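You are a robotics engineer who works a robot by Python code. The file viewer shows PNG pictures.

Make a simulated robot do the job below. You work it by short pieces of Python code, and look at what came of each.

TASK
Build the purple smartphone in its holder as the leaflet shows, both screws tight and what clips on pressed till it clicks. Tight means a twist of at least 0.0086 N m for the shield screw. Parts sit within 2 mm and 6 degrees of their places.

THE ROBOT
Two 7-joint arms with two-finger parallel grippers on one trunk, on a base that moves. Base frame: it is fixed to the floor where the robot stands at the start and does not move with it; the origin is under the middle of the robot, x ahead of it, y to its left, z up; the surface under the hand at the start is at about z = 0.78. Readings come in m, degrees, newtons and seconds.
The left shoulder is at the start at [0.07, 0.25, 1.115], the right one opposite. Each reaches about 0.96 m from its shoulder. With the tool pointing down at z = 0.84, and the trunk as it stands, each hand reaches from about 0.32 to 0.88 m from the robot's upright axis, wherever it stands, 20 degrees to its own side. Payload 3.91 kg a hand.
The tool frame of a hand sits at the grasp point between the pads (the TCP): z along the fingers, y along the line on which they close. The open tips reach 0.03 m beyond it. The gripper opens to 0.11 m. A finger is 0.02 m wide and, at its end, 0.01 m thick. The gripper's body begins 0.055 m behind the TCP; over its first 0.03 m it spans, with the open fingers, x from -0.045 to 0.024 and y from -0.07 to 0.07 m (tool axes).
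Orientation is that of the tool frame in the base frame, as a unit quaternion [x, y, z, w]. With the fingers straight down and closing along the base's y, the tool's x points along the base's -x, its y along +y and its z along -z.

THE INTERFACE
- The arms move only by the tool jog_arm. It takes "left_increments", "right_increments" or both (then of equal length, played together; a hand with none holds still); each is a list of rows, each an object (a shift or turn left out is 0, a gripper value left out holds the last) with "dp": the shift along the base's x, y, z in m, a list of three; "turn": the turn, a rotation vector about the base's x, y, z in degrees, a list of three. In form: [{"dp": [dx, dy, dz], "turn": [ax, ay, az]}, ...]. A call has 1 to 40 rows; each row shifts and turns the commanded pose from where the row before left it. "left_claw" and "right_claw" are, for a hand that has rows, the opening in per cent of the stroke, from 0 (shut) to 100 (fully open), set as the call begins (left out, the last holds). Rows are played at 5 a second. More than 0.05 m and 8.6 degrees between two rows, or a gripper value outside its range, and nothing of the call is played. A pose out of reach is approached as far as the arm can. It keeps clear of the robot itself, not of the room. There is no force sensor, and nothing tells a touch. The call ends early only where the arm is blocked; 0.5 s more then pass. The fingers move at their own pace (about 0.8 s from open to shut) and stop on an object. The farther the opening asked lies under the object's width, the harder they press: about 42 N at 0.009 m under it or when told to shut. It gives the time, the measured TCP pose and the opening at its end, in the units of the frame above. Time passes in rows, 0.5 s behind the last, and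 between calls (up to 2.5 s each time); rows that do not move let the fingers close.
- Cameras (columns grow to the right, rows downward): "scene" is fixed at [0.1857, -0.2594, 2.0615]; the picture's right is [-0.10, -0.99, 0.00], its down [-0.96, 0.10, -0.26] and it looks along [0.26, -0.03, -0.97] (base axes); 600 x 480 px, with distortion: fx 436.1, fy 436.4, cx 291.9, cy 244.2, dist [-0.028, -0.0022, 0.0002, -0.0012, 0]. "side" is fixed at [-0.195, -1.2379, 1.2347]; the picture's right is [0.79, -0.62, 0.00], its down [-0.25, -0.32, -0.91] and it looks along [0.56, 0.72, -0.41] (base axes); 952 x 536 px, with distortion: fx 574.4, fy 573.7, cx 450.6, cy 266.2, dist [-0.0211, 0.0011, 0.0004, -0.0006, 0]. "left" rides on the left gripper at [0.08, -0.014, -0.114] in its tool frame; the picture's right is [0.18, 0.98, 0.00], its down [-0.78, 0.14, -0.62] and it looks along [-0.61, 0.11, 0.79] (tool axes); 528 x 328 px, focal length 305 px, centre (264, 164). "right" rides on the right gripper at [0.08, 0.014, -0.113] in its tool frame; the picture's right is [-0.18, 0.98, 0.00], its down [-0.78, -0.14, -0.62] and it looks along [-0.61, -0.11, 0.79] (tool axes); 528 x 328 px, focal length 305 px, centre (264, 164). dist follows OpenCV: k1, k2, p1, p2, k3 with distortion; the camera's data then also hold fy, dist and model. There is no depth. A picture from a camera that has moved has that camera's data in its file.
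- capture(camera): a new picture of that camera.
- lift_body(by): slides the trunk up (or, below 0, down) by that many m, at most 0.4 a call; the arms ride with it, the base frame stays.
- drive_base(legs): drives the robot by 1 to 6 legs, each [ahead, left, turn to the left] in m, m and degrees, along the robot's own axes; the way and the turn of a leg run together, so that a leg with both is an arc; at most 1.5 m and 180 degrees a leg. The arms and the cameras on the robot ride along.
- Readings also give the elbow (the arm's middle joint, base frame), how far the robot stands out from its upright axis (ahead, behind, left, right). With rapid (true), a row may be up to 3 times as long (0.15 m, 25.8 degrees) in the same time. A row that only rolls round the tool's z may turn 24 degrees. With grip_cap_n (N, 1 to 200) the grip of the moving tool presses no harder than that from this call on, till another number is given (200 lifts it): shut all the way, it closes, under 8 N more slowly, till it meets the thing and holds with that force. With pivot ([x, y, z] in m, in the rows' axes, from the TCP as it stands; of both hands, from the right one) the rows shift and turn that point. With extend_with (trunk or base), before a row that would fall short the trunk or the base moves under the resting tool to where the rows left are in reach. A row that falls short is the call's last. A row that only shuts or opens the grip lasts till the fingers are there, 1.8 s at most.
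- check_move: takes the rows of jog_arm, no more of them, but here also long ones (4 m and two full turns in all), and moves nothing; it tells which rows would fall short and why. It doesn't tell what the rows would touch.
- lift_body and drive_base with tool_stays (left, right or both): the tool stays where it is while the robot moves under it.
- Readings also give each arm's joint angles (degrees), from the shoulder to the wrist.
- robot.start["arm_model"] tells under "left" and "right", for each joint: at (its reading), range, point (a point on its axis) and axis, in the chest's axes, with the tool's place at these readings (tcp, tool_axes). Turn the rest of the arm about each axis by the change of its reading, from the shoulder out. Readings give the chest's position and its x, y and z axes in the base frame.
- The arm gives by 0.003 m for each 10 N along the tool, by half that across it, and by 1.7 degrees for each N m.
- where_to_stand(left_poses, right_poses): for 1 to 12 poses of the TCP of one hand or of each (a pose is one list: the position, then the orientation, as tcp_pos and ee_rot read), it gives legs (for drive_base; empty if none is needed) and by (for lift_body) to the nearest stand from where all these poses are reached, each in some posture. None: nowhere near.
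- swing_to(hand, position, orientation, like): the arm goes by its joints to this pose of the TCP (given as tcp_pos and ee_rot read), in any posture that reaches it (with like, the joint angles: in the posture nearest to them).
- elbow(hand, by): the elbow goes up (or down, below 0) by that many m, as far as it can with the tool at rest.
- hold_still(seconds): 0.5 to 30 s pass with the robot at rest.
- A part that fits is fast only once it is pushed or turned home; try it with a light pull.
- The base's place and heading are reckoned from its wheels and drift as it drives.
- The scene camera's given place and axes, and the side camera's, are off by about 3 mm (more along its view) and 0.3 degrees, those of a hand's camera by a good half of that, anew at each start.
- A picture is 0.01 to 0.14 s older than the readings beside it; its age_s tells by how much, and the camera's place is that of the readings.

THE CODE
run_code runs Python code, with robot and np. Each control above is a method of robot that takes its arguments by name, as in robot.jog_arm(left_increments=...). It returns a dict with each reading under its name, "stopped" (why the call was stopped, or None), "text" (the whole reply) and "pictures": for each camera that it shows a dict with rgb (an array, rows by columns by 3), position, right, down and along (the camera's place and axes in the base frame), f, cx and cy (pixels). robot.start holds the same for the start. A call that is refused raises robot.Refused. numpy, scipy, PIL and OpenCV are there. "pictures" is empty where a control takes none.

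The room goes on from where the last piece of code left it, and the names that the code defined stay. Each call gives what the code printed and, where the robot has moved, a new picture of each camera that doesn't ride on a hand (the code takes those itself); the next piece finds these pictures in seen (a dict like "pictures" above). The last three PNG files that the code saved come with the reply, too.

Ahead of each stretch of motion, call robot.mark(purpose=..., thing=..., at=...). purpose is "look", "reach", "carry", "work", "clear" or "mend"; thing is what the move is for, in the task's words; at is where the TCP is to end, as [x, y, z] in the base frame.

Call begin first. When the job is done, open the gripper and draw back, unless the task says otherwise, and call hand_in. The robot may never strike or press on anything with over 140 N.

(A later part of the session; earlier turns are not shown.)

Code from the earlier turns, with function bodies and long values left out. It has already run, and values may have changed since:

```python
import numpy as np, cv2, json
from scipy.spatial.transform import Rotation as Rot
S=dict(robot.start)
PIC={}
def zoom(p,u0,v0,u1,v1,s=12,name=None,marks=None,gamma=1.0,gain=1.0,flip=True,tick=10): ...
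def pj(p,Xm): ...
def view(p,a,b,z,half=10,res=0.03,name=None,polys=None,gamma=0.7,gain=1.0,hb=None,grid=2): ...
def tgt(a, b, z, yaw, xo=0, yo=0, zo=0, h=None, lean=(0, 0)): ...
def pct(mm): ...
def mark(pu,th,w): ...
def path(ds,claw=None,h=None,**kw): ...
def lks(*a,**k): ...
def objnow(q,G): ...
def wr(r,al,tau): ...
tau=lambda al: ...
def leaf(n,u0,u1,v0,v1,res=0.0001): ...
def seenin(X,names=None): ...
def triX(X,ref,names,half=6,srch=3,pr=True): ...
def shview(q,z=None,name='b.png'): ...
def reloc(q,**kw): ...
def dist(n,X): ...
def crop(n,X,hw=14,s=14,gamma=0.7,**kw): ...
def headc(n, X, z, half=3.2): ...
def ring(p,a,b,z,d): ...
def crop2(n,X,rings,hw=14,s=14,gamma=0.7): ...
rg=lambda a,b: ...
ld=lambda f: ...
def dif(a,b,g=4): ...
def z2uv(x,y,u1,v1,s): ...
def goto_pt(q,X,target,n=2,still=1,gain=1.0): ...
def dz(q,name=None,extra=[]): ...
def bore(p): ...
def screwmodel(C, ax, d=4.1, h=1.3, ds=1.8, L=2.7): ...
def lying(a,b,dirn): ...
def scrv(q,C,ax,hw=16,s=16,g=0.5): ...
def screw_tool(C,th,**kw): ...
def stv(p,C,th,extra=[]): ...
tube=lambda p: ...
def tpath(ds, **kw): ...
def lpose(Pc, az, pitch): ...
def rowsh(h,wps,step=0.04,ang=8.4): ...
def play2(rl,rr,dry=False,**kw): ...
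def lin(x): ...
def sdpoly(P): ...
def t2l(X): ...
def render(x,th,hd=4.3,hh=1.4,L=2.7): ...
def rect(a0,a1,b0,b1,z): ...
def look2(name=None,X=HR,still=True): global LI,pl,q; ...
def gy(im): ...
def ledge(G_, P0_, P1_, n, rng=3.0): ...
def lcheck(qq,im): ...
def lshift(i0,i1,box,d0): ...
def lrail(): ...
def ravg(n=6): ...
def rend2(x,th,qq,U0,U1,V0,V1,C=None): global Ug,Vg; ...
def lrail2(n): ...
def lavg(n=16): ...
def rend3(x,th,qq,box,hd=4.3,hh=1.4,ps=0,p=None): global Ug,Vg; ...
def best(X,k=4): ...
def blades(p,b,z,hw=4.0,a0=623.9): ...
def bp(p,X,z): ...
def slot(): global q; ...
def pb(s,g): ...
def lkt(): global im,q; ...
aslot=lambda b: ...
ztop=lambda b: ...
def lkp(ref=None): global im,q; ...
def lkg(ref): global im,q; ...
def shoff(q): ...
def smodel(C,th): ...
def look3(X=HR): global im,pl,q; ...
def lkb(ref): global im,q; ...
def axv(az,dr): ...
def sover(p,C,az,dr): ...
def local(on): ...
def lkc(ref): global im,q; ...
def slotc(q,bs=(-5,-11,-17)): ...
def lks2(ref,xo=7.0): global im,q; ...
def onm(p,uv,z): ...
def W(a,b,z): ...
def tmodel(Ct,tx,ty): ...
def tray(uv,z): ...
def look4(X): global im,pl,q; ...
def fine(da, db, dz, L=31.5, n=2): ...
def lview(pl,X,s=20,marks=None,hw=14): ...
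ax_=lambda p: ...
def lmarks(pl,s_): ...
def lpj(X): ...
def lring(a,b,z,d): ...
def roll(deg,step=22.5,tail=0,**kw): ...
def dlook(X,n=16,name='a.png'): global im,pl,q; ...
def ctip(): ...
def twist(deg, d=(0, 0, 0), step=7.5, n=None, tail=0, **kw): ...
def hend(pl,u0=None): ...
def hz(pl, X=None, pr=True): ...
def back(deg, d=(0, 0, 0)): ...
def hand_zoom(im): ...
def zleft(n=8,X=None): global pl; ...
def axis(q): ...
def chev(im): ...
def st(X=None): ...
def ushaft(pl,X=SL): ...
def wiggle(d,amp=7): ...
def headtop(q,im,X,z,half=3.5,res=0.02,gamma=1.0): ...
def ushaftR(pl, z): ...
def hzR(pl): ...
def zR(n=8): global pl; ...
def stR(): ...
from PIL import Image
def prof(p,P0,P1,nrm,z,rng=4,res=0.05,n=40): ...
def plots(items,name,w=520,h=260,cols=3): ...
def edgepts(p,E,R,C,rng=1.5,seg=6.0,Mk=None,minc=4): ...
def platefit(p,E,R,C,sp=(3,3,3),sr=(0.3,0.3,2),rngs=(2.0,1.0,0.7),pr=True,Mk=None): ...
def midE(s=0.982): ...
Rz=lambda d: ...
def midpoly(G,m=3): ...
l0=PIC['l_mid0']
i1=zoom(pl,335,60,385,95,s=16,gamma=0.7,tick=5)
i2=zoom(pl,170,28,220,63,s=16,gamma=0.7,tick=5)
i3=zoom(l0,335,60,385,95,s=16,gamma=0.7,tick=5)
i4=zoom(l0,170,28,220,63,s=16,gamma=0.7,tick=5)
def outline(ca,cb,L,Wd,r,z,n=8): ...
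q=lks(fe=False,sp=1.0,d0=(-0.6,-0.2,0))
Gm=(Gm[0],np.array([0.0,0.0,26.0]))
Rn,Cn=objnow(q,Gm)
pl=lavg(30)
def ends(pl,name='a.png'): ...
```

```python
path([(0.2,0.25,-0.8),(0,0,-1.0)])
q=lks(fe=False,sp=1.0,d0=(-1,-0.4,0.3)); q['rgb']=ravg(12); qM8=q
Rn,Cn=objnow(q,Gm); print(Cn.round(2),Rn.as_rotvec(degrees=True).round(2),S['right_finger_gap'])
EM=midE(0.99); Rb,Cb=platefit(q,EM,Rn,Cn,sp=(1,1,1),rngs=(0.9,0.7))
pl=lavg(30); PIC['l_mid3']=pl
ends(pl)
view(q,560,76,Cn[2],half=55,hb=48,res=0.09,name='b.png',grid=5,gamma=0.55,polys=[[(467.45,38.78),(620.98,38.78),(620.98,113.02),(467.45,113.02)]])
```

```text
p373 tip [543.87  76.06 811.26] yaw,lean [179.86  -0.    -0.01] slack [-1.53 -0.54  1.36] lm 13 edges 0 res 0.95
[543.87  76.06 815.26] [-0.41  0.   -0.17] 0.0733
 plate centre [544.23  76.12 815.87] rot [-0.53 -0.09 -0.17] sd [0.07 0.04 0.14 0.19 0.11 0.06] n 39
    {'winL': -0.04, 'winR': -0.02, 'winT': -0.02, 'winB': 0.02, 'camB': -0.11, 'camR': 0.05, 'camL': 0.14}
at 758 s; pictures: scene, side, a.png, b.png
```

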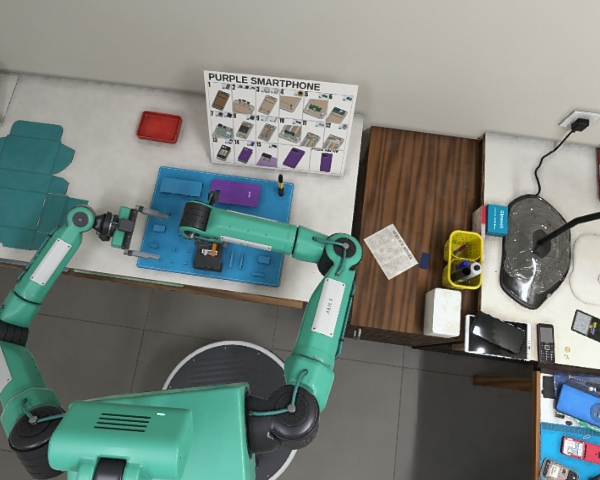

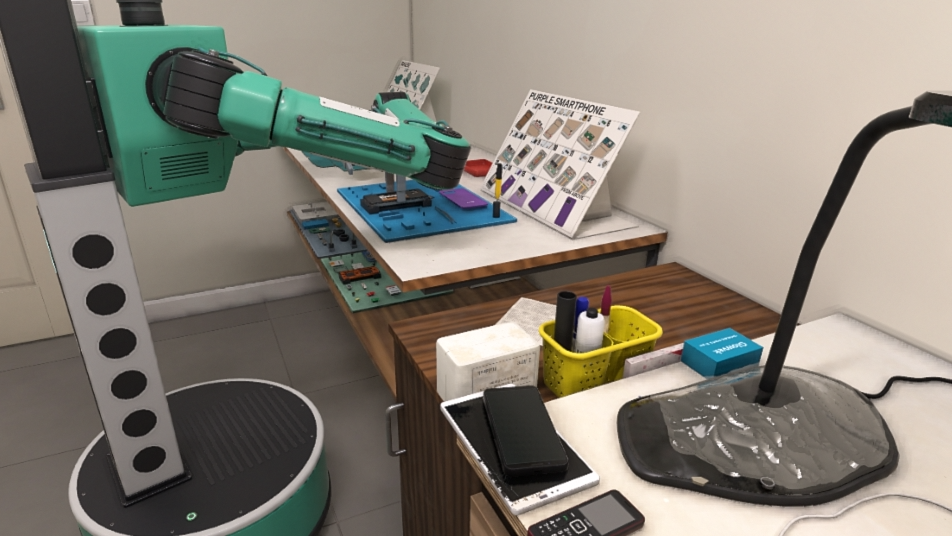

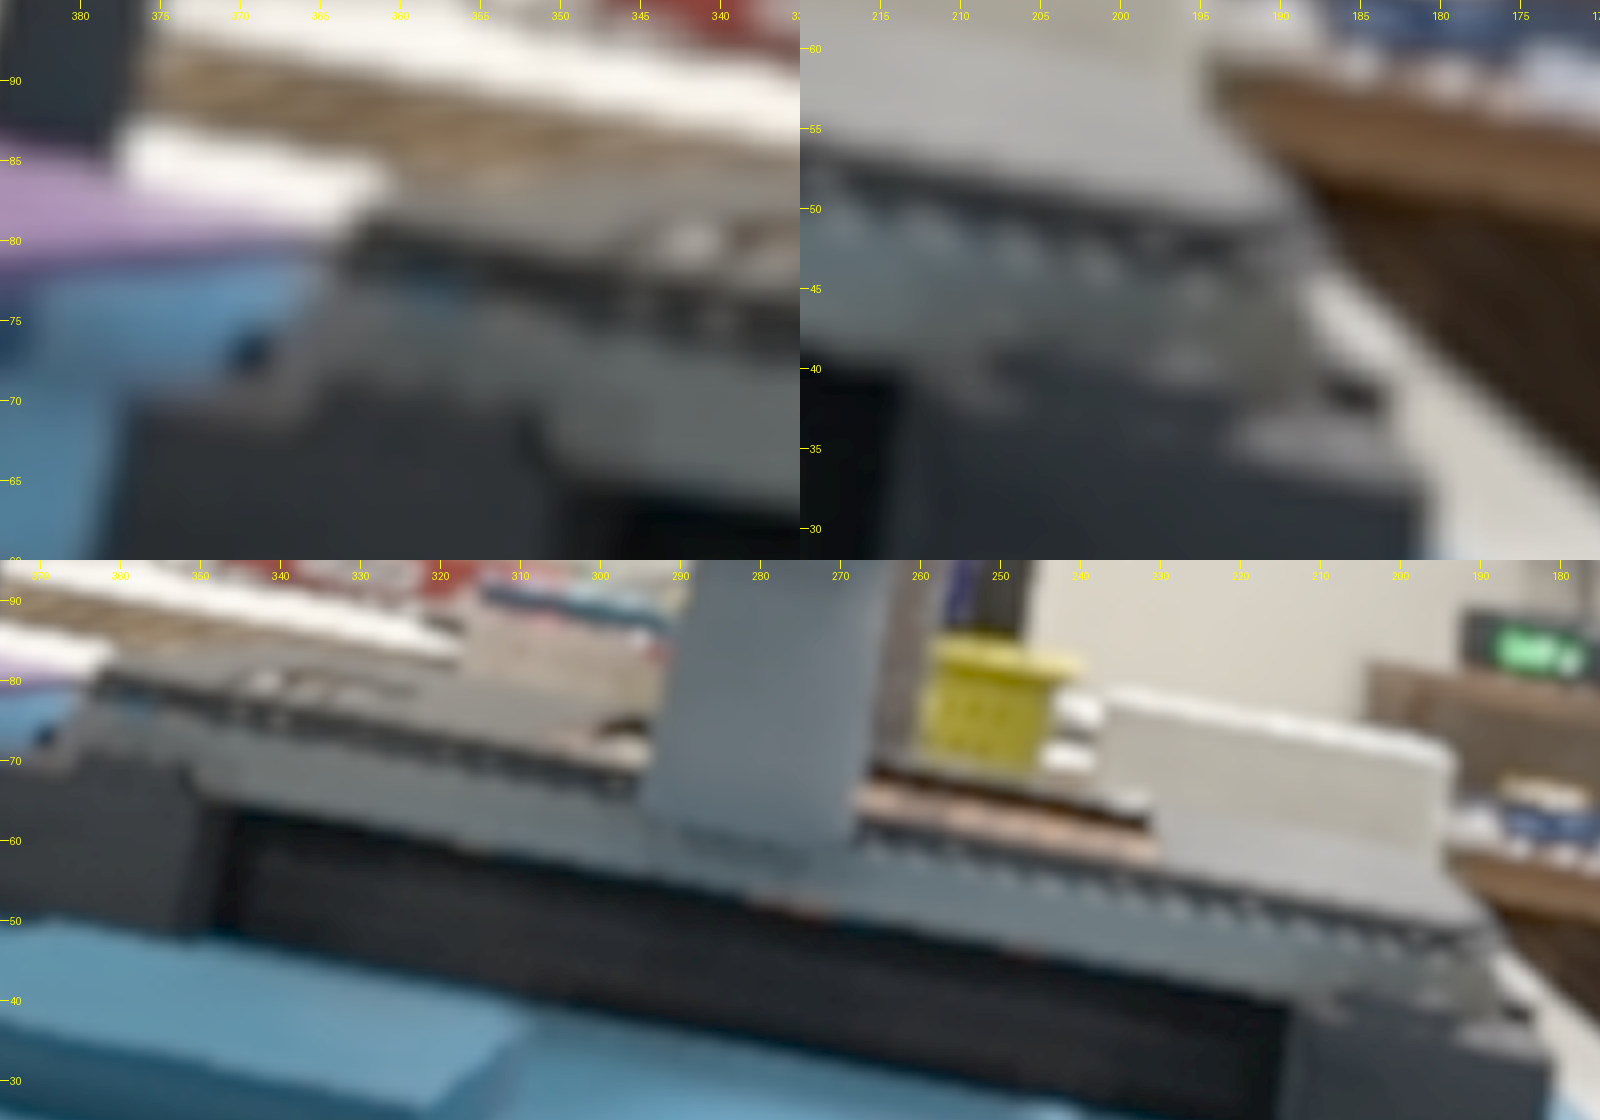

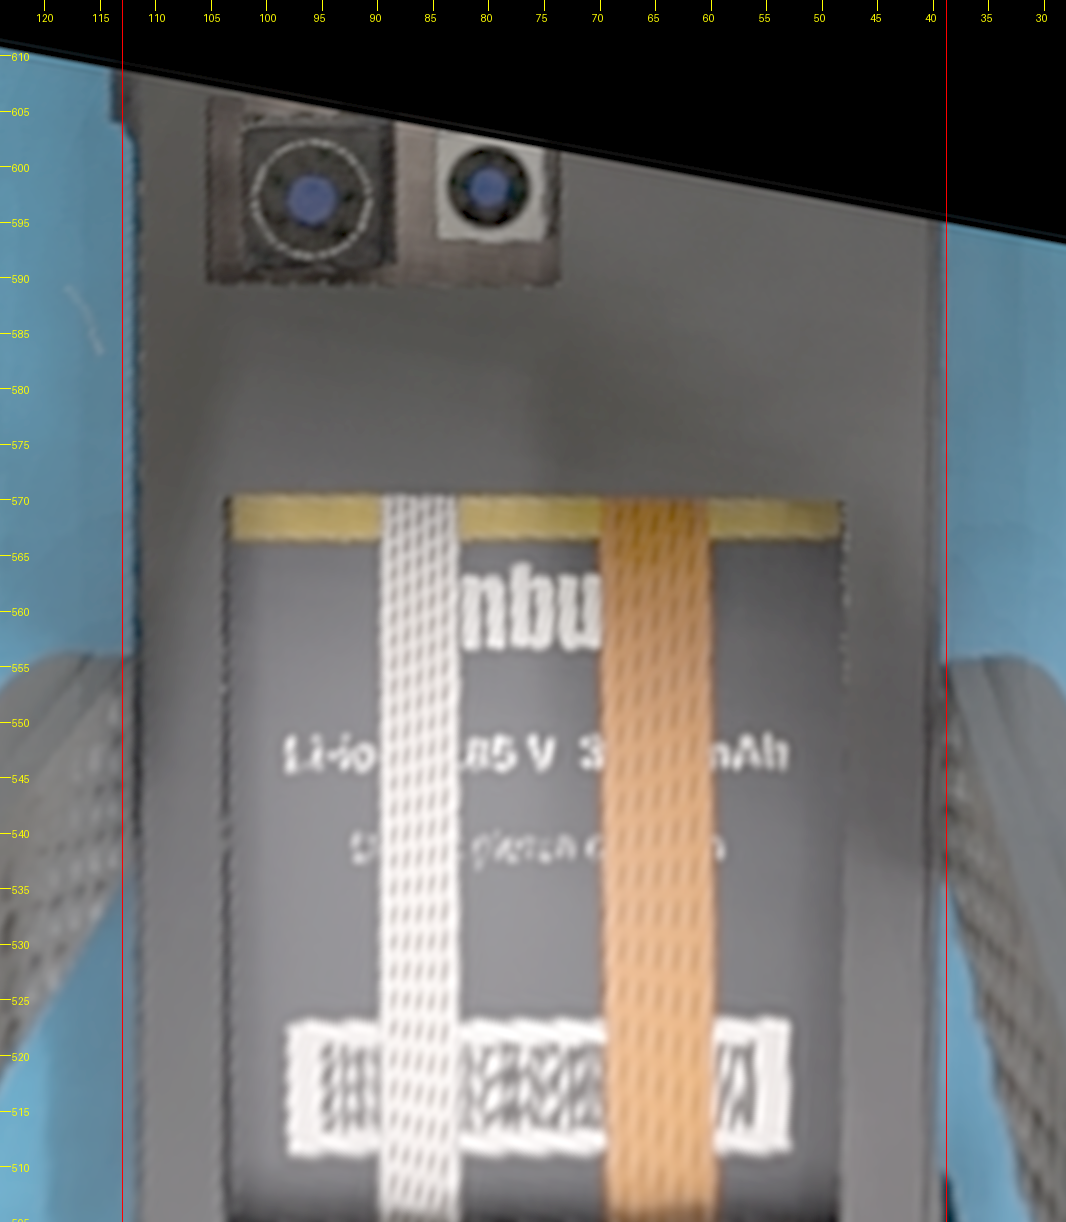

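```python
mark('work','midframe',tgt(544.2,75.9,813.5,-180))
path([(0,0,0.8),(0,0,0)],claw=pct(79),grip_cap_n=30)
path([(0,0,3.5),(0.3,0,3.8)])
path([(0,0,0),(0,0,0)],claw=pct(54))
q=lks(fe=False,sp=1.0,d0=(-1,-0.4,0.0)); q['rgb']=ravg(12); qM9=q
print(S['right_finger_gap'])
Rb,Cb=platefit(q,EM[2:],Rb,Cb,sp=(1,1,1),rngs=(0.9,0.7))
pl=lavg(30); PIC['l_mid4']=pl
ends(pl)
view(q,560,76,Cb[2],half=55,hb=48,res=0.09,name='b.png',grid=5,gamma=0.55,polys=[[(467.45,38.78),(620.98,38.78),(620.98,113.02),(467.45,113.02)]])
```

```text
p374 tip [544.63  75.87 817.93] yaw,lean [179.87  -0.08   0.22] slack [-1.07 -0.73 -0.07] lm 13 edges 0 res 0.85
0.0537
 plate centre [543.94  75.77 815.62] rot [-0.36  0.21  0.95] sd [0.15 0.24 0.32 0.31 0.21 0.21] n 20
    {'winT': -0.01, 'winB': -0.02, 'camB': -0.03, 'camR': 0.07, 'camL': 0.04}
at 762 s; pictures: scene, side, a.png, b.png
```

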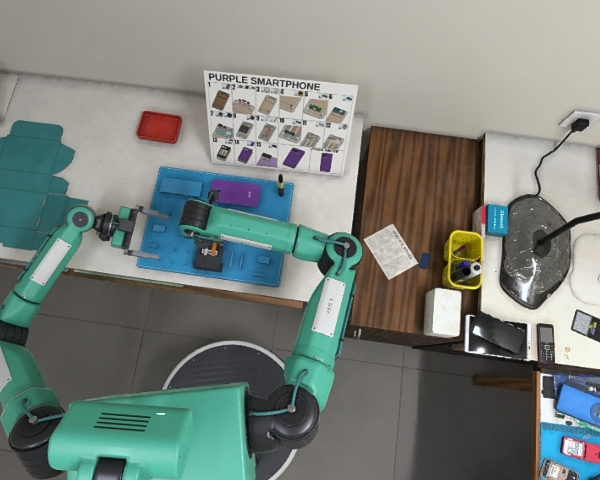

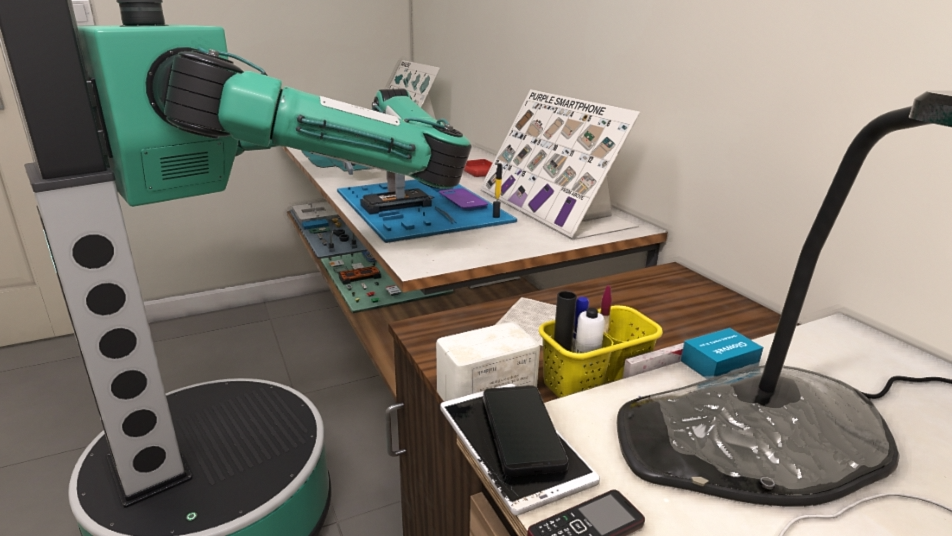

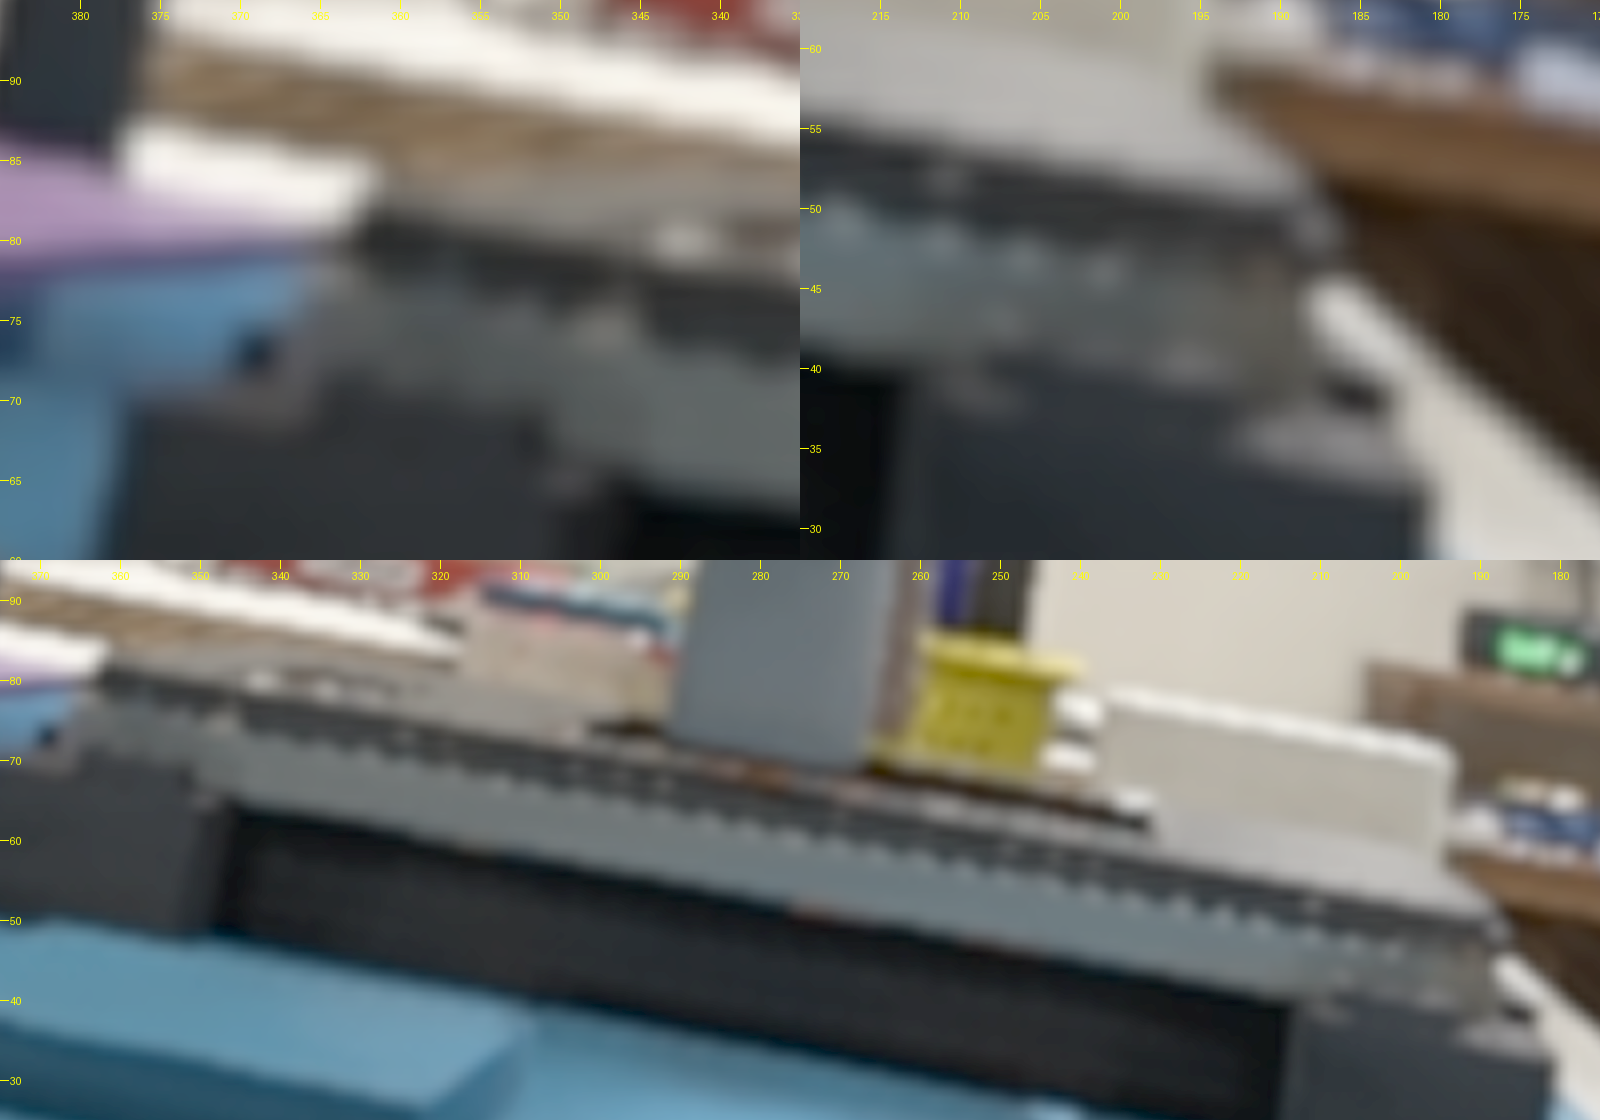

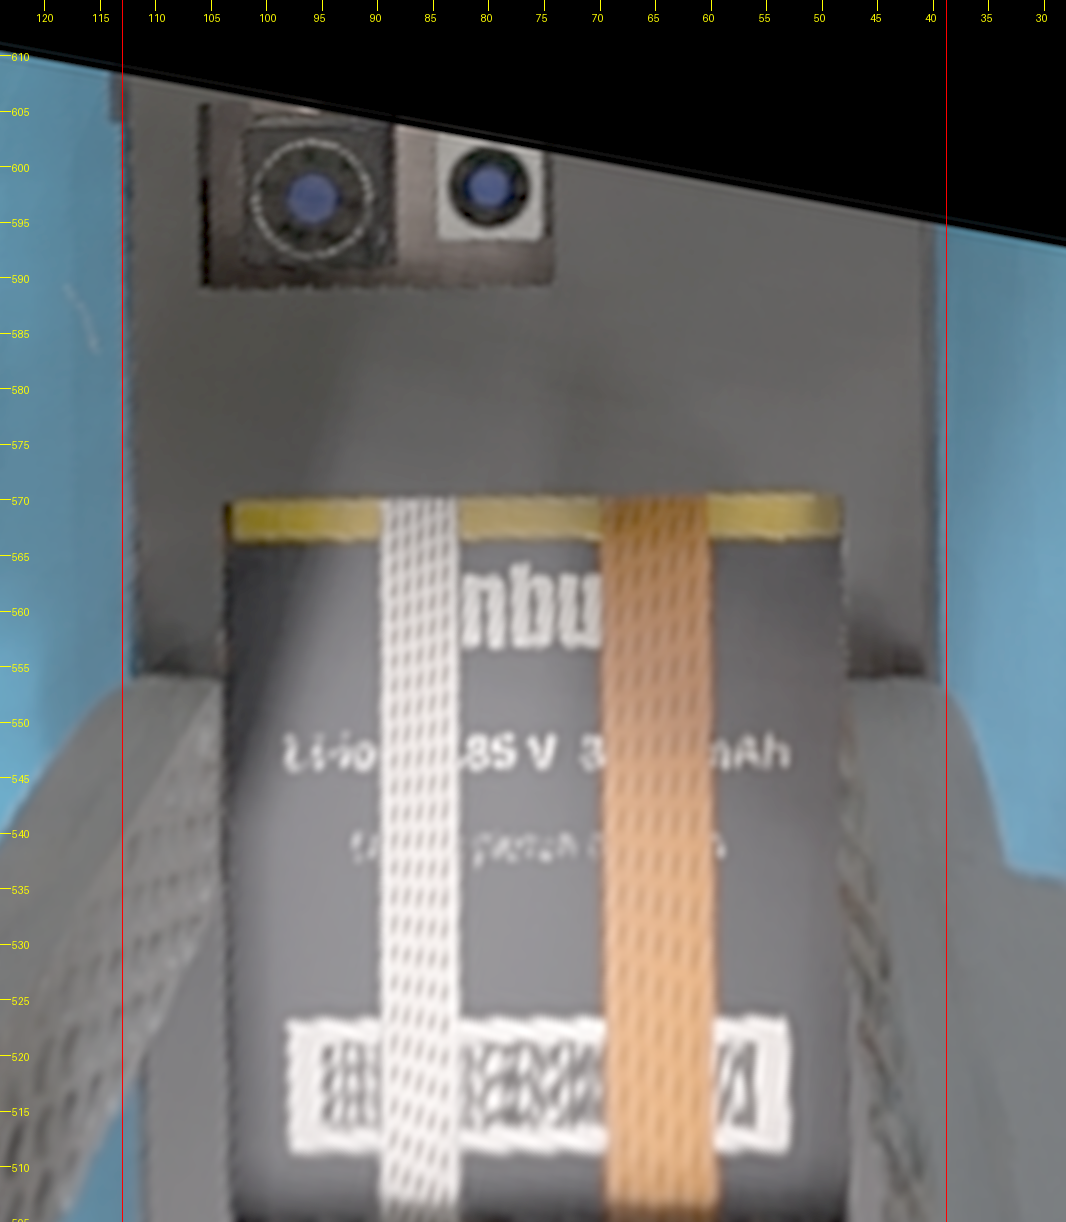

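```python
path([(0,0,-2.2),(0,0,-1.8),(0,0,-1.8),(0,0,-1.7),(0,0,-1.5)])
q=lks(fe=False,sp=1.5,d0=(-1,-0.6,4.5)); q['rgb']=ravg(12); qM10=q
print(S['right_finger_gap'])
Rb,Cb=platefit(q,EM[2:],Rot.identity(),(544.2,75.9,814.8),sp=(1,1,1),rngs=(1.2,0.7))
pl=lavg(30); PIC['l_mid5']=pl
ends(pl)
view(q,560,76,Cb[2],half=55,hb=48,res=0.09,name='b.png',grid=5,gamma=0.55,polys=[[(467.45,38.78),(620.98,38.78),(620.98,113.02),(467.45,113.02)]])
```

```text
p375 tip [544.37  76.09 814.81] yaw,lean [179.87  -0.03   0.1 ] slack [-1.33 -0.51  5.81] lm 13 edges 0 res 0.95
0.0537
 plate centre [544.09  75.75 814.91] rot [-0.11  0.27  0.79] sd [0.17 0.24 0.36 0.29 0.22 0.2 ] n 20
    {'winT': 0.0, 'winB': 0.0, 'camB': 0.09, 'camR': 0.08, 'camL': 0.39}
at 763 s; pictures: scene, side, a.png, b.png
```

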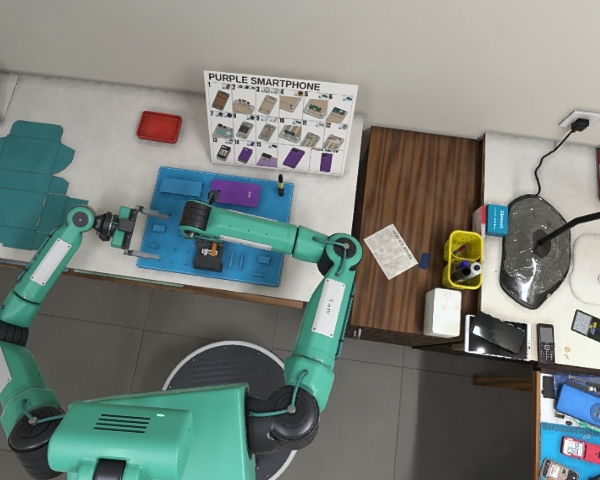

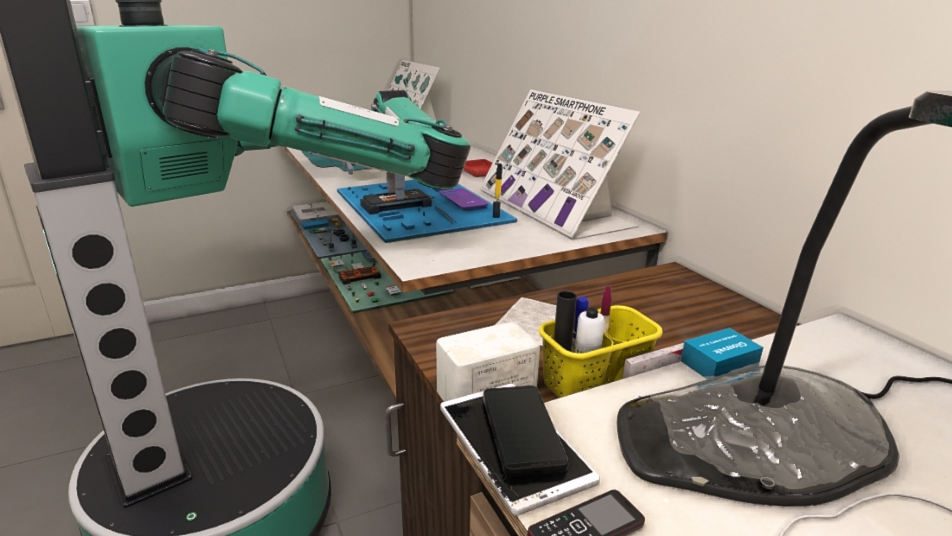

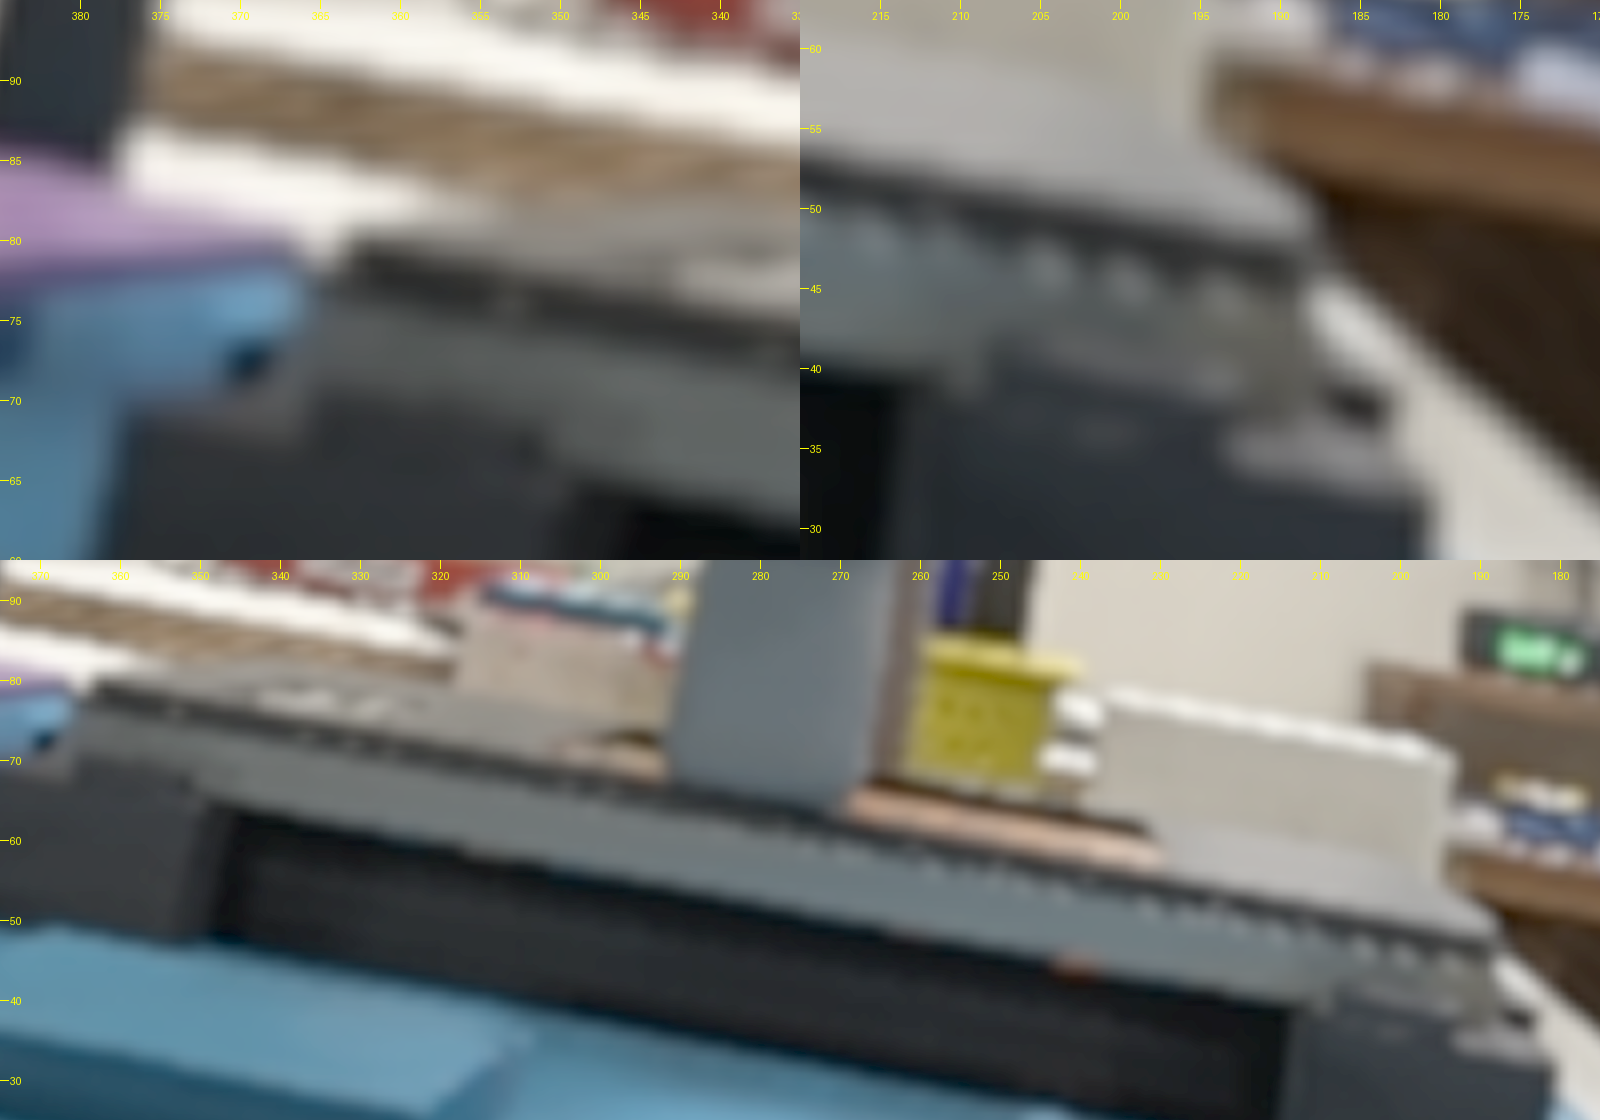

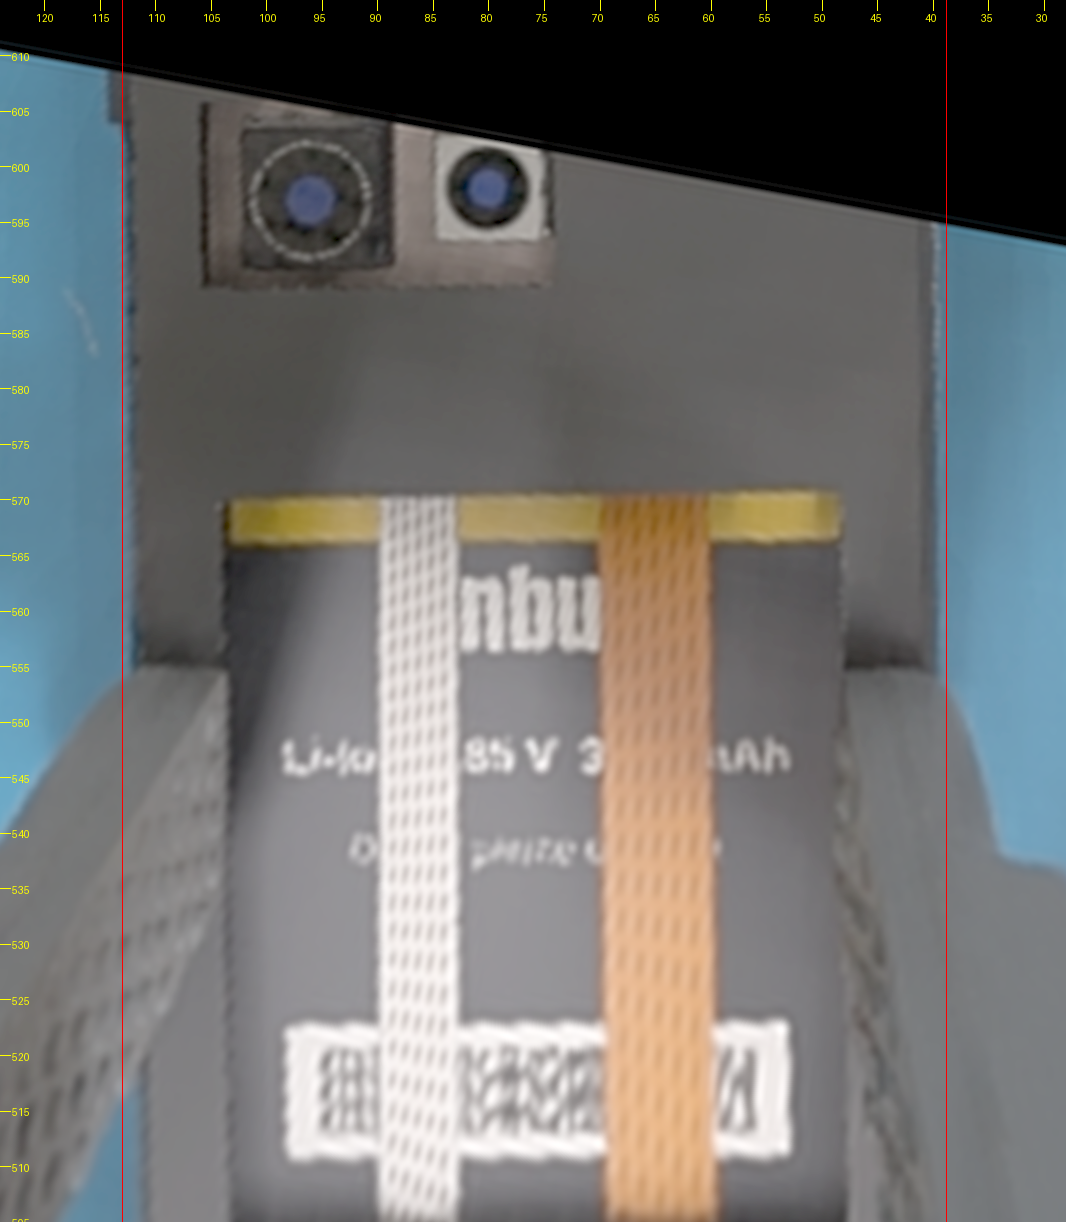

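```python
path([(0,0,3.5),(0,0,4.5)])
q=lks(fe=False,sp=1.0,d0=(-1,-0.6,0)); q['rgb']=ravg(12); qM11=q
Rb,Cb=platefit(q,EM[2:],Rot.identity(),(544.2,75.9,814.8),sp=(1,1,1),rngs=(1.2,0.7))
pl=lavg(30); PIC['l_mid6']=pl
ends(pl)
view(q,560,76,Cb[2],half=55,hb=48,res=0.09,name='b.png',grid=5,gamma=0.55,polys=[[(467.45,38.78),(620.98,38.78),(620.98,113.02),(467.45,113.02)]])
def colprof(pl,u0,u1,vc,slope=0.2,rng=14):
    s=np.arange(-rng,rng+0.01,0.1); us=np.arange(u0,u1+0.1,0.5); U=np.repeat(us[:,None],len(s),1); V=vc+slope*(us[:,None]-(u0+u1)/2)+s[None]
    return s,cv2.remap(pl['rgb'].astype('f4'),U.astype('f4'),V.astype('f4'),cv2.INTER_CUBIC).mean(0).mean(1)
it=[]
for (u0,u1,vc) in [(305,325,68),(215,230,50)]:
    s,_=colprof(pl,u0,u1,vc); it.append((f'u{u0}-{u1} R=floating G=pressed B=now',s,np.c_[colprof(PIC['l_mid4'],u0,u1,vc)[1],colprof(PIC['l_mid5'],u0,u1,vc)[1],colprof(pl,u0,u1,vc)[1]]))
plots(it,'c.png',w=800,h=450,cols=2)
```

```text
p376 tip [544.47  76.33 816.86] yaw,lean [179.85  -0.12   0.3 ] slack [-1.23 -0.27 -0.14] lm 12 edges 0 res 0.77
 plate centre [544.37  74.78 815.37] rot [-0.    0.05  0.74] sd [0.2  0.27 0.42 0.26 0.25 0.19] n 19
    {'winT': 0.0, 'winB': 0.02, 'camB': 0.09, 'camL': 0.0}
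at 764 s; pictures: scene, side, a.png, b.png, c.png
```

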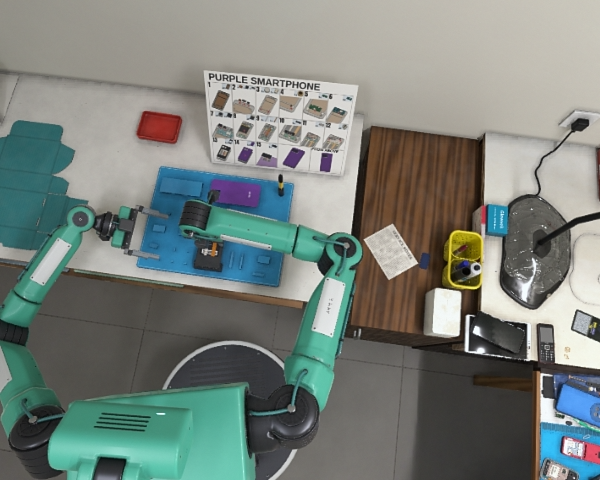

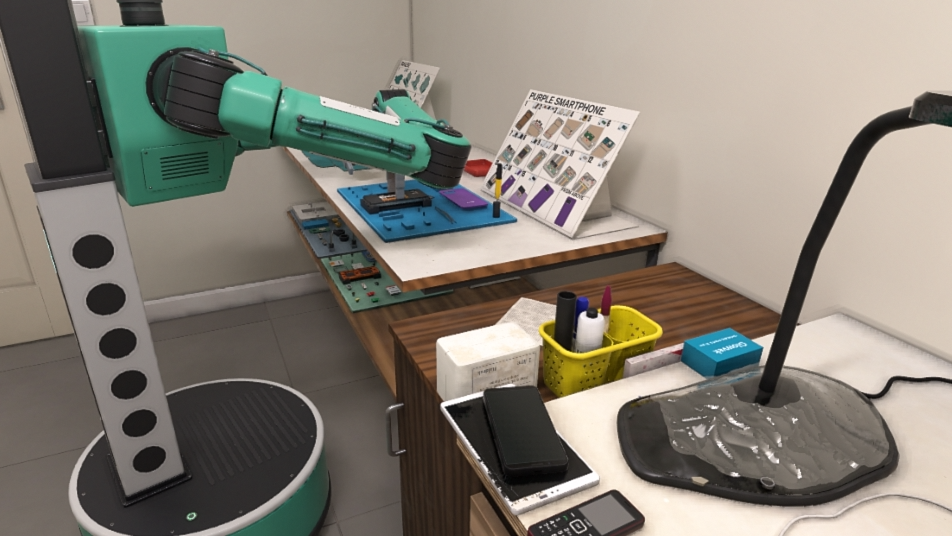

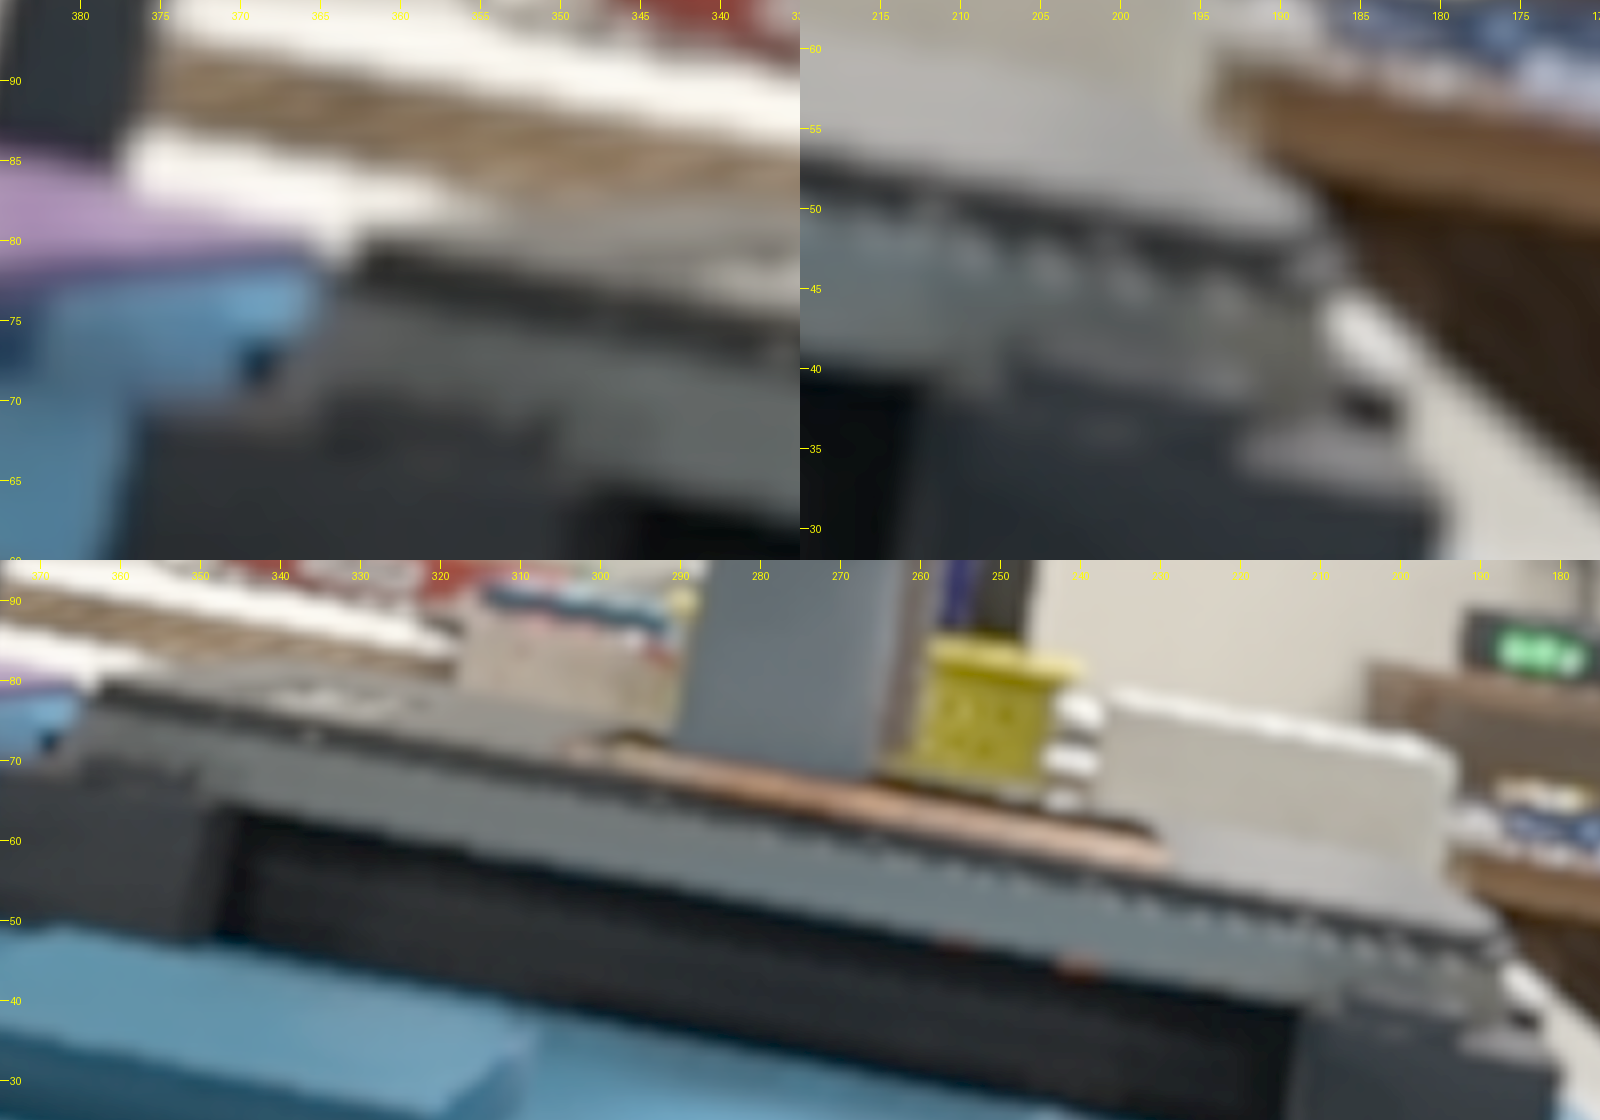

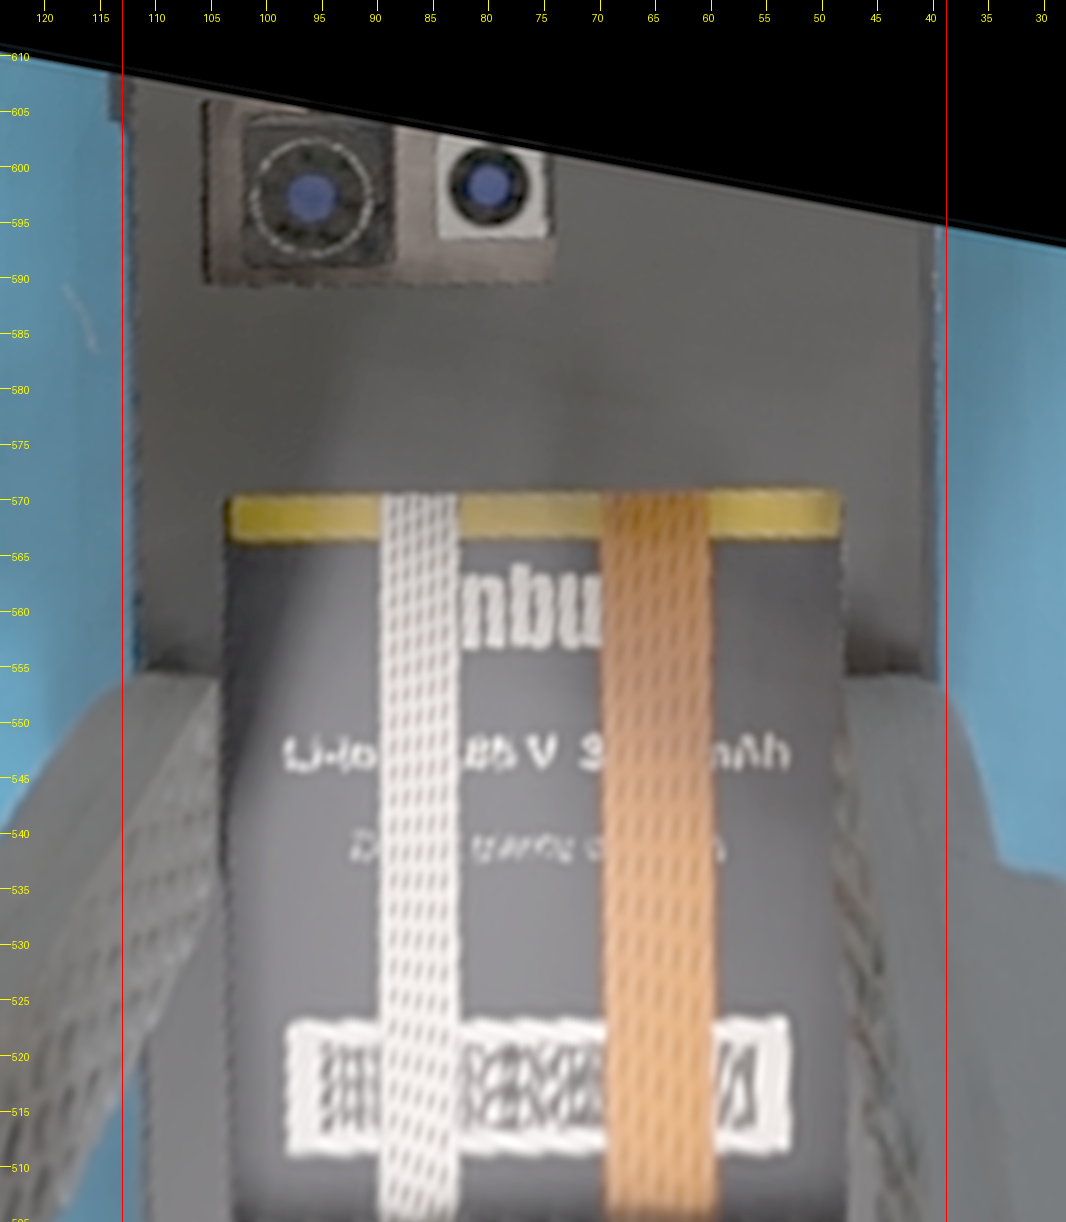

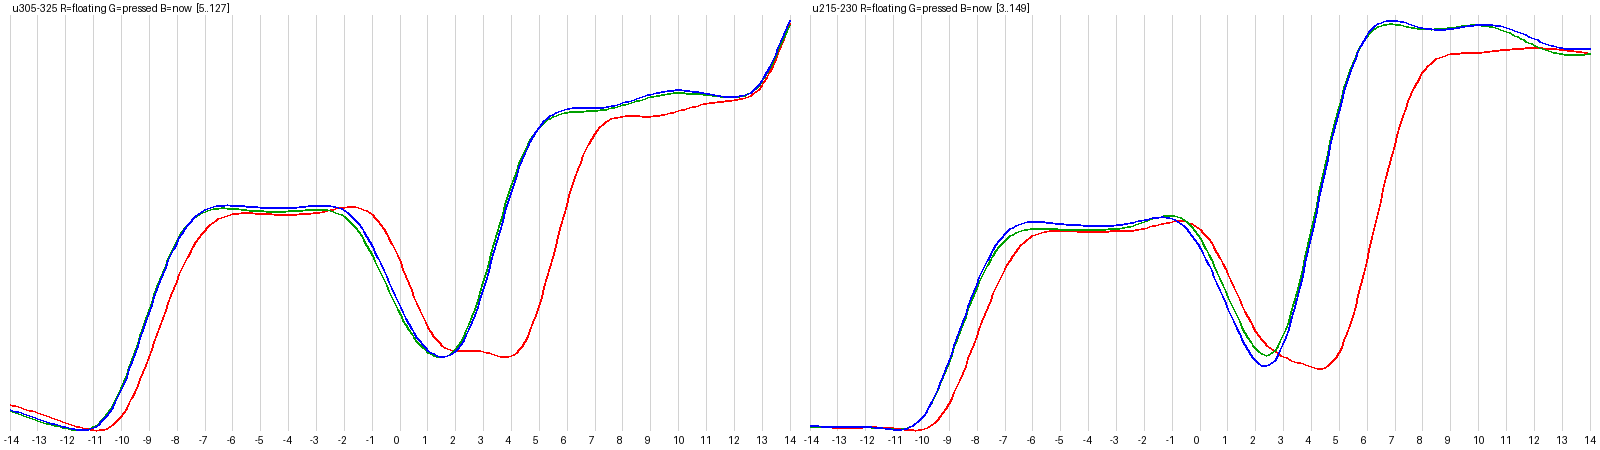

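```python
path([(0,0,-2.2),(0,0,-2.0),(0,0,0,-0.6),(0,0,0,-0.6)])
q=lks(fe=False,sp=1.5,d0=(-1,-0.5,2),sr=(0.2,0.2,0.6)); q['rgb']=ravg(12); qM12=q
def midsides(q,z=815.1):
    out=[]
    for a0,a1 in [(590,600),(572,582),(558,566),(505,512)]:
        r=[]
        for b,sg in [(111.5,1),(40.5,-1)]:
            s,v=prof(q,(a0,b),(a1,b),(0,sg),z,rng=3); g=np.gradient(v[:,2]-v[:,0]*0.0); r.append(b+sg*s[g.argmax()])
        out.append(r)
    return np.round(out,2).tolist()
Rb,Cb=platefit(q,EM[2:5],Rot.identity(),(544.2,75.9,815),sp=(1,0.1,0.5),rngs=(1.2,0.7))
print(midsides(qM8),midsides(qM11),midsides(q),sep='\n')
pl=lavg(30); PIC['l_mid7']=pl
ends(pl)
view(q,560,76,815.1,half=55,hb=48,res=0.09,name='b.png',grid=5,gamma=0.55,polys=[[(467.45,38.78),(620.98,38.78),(620.98,113.02),(467.45,113.02)]])
```

```text
p377 tip [545.58  76.39 815.07] yaw,lean [178.71   0.01   0.07] slack [-0.12 -0.21  2.27] lm 13 edges 0 res 0.79
 plate centre [544.3   75.9  815.33] rot [-0.04  0.05  0.68] sd [0.18 0.1  0.38 0.28 0.22 0.2 ] n 17
    {'winT': 0.01, 'winB': 0.03, 'camB': 0.1}
[[112.15, 39.1], [112.2, 39.2], [112.15, 39.25], [112.0, 38.3]]
[[112.75, 39.85], [112.45, 39.7], [112.25, 39.55], [111.4, 41.3]]
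[[112.65, 39.95], [112.45, 39.75], [112.2, 39.6], [111.35, 42.35]]
at 766 s; pictures: scene, side, a.png, b.png
```

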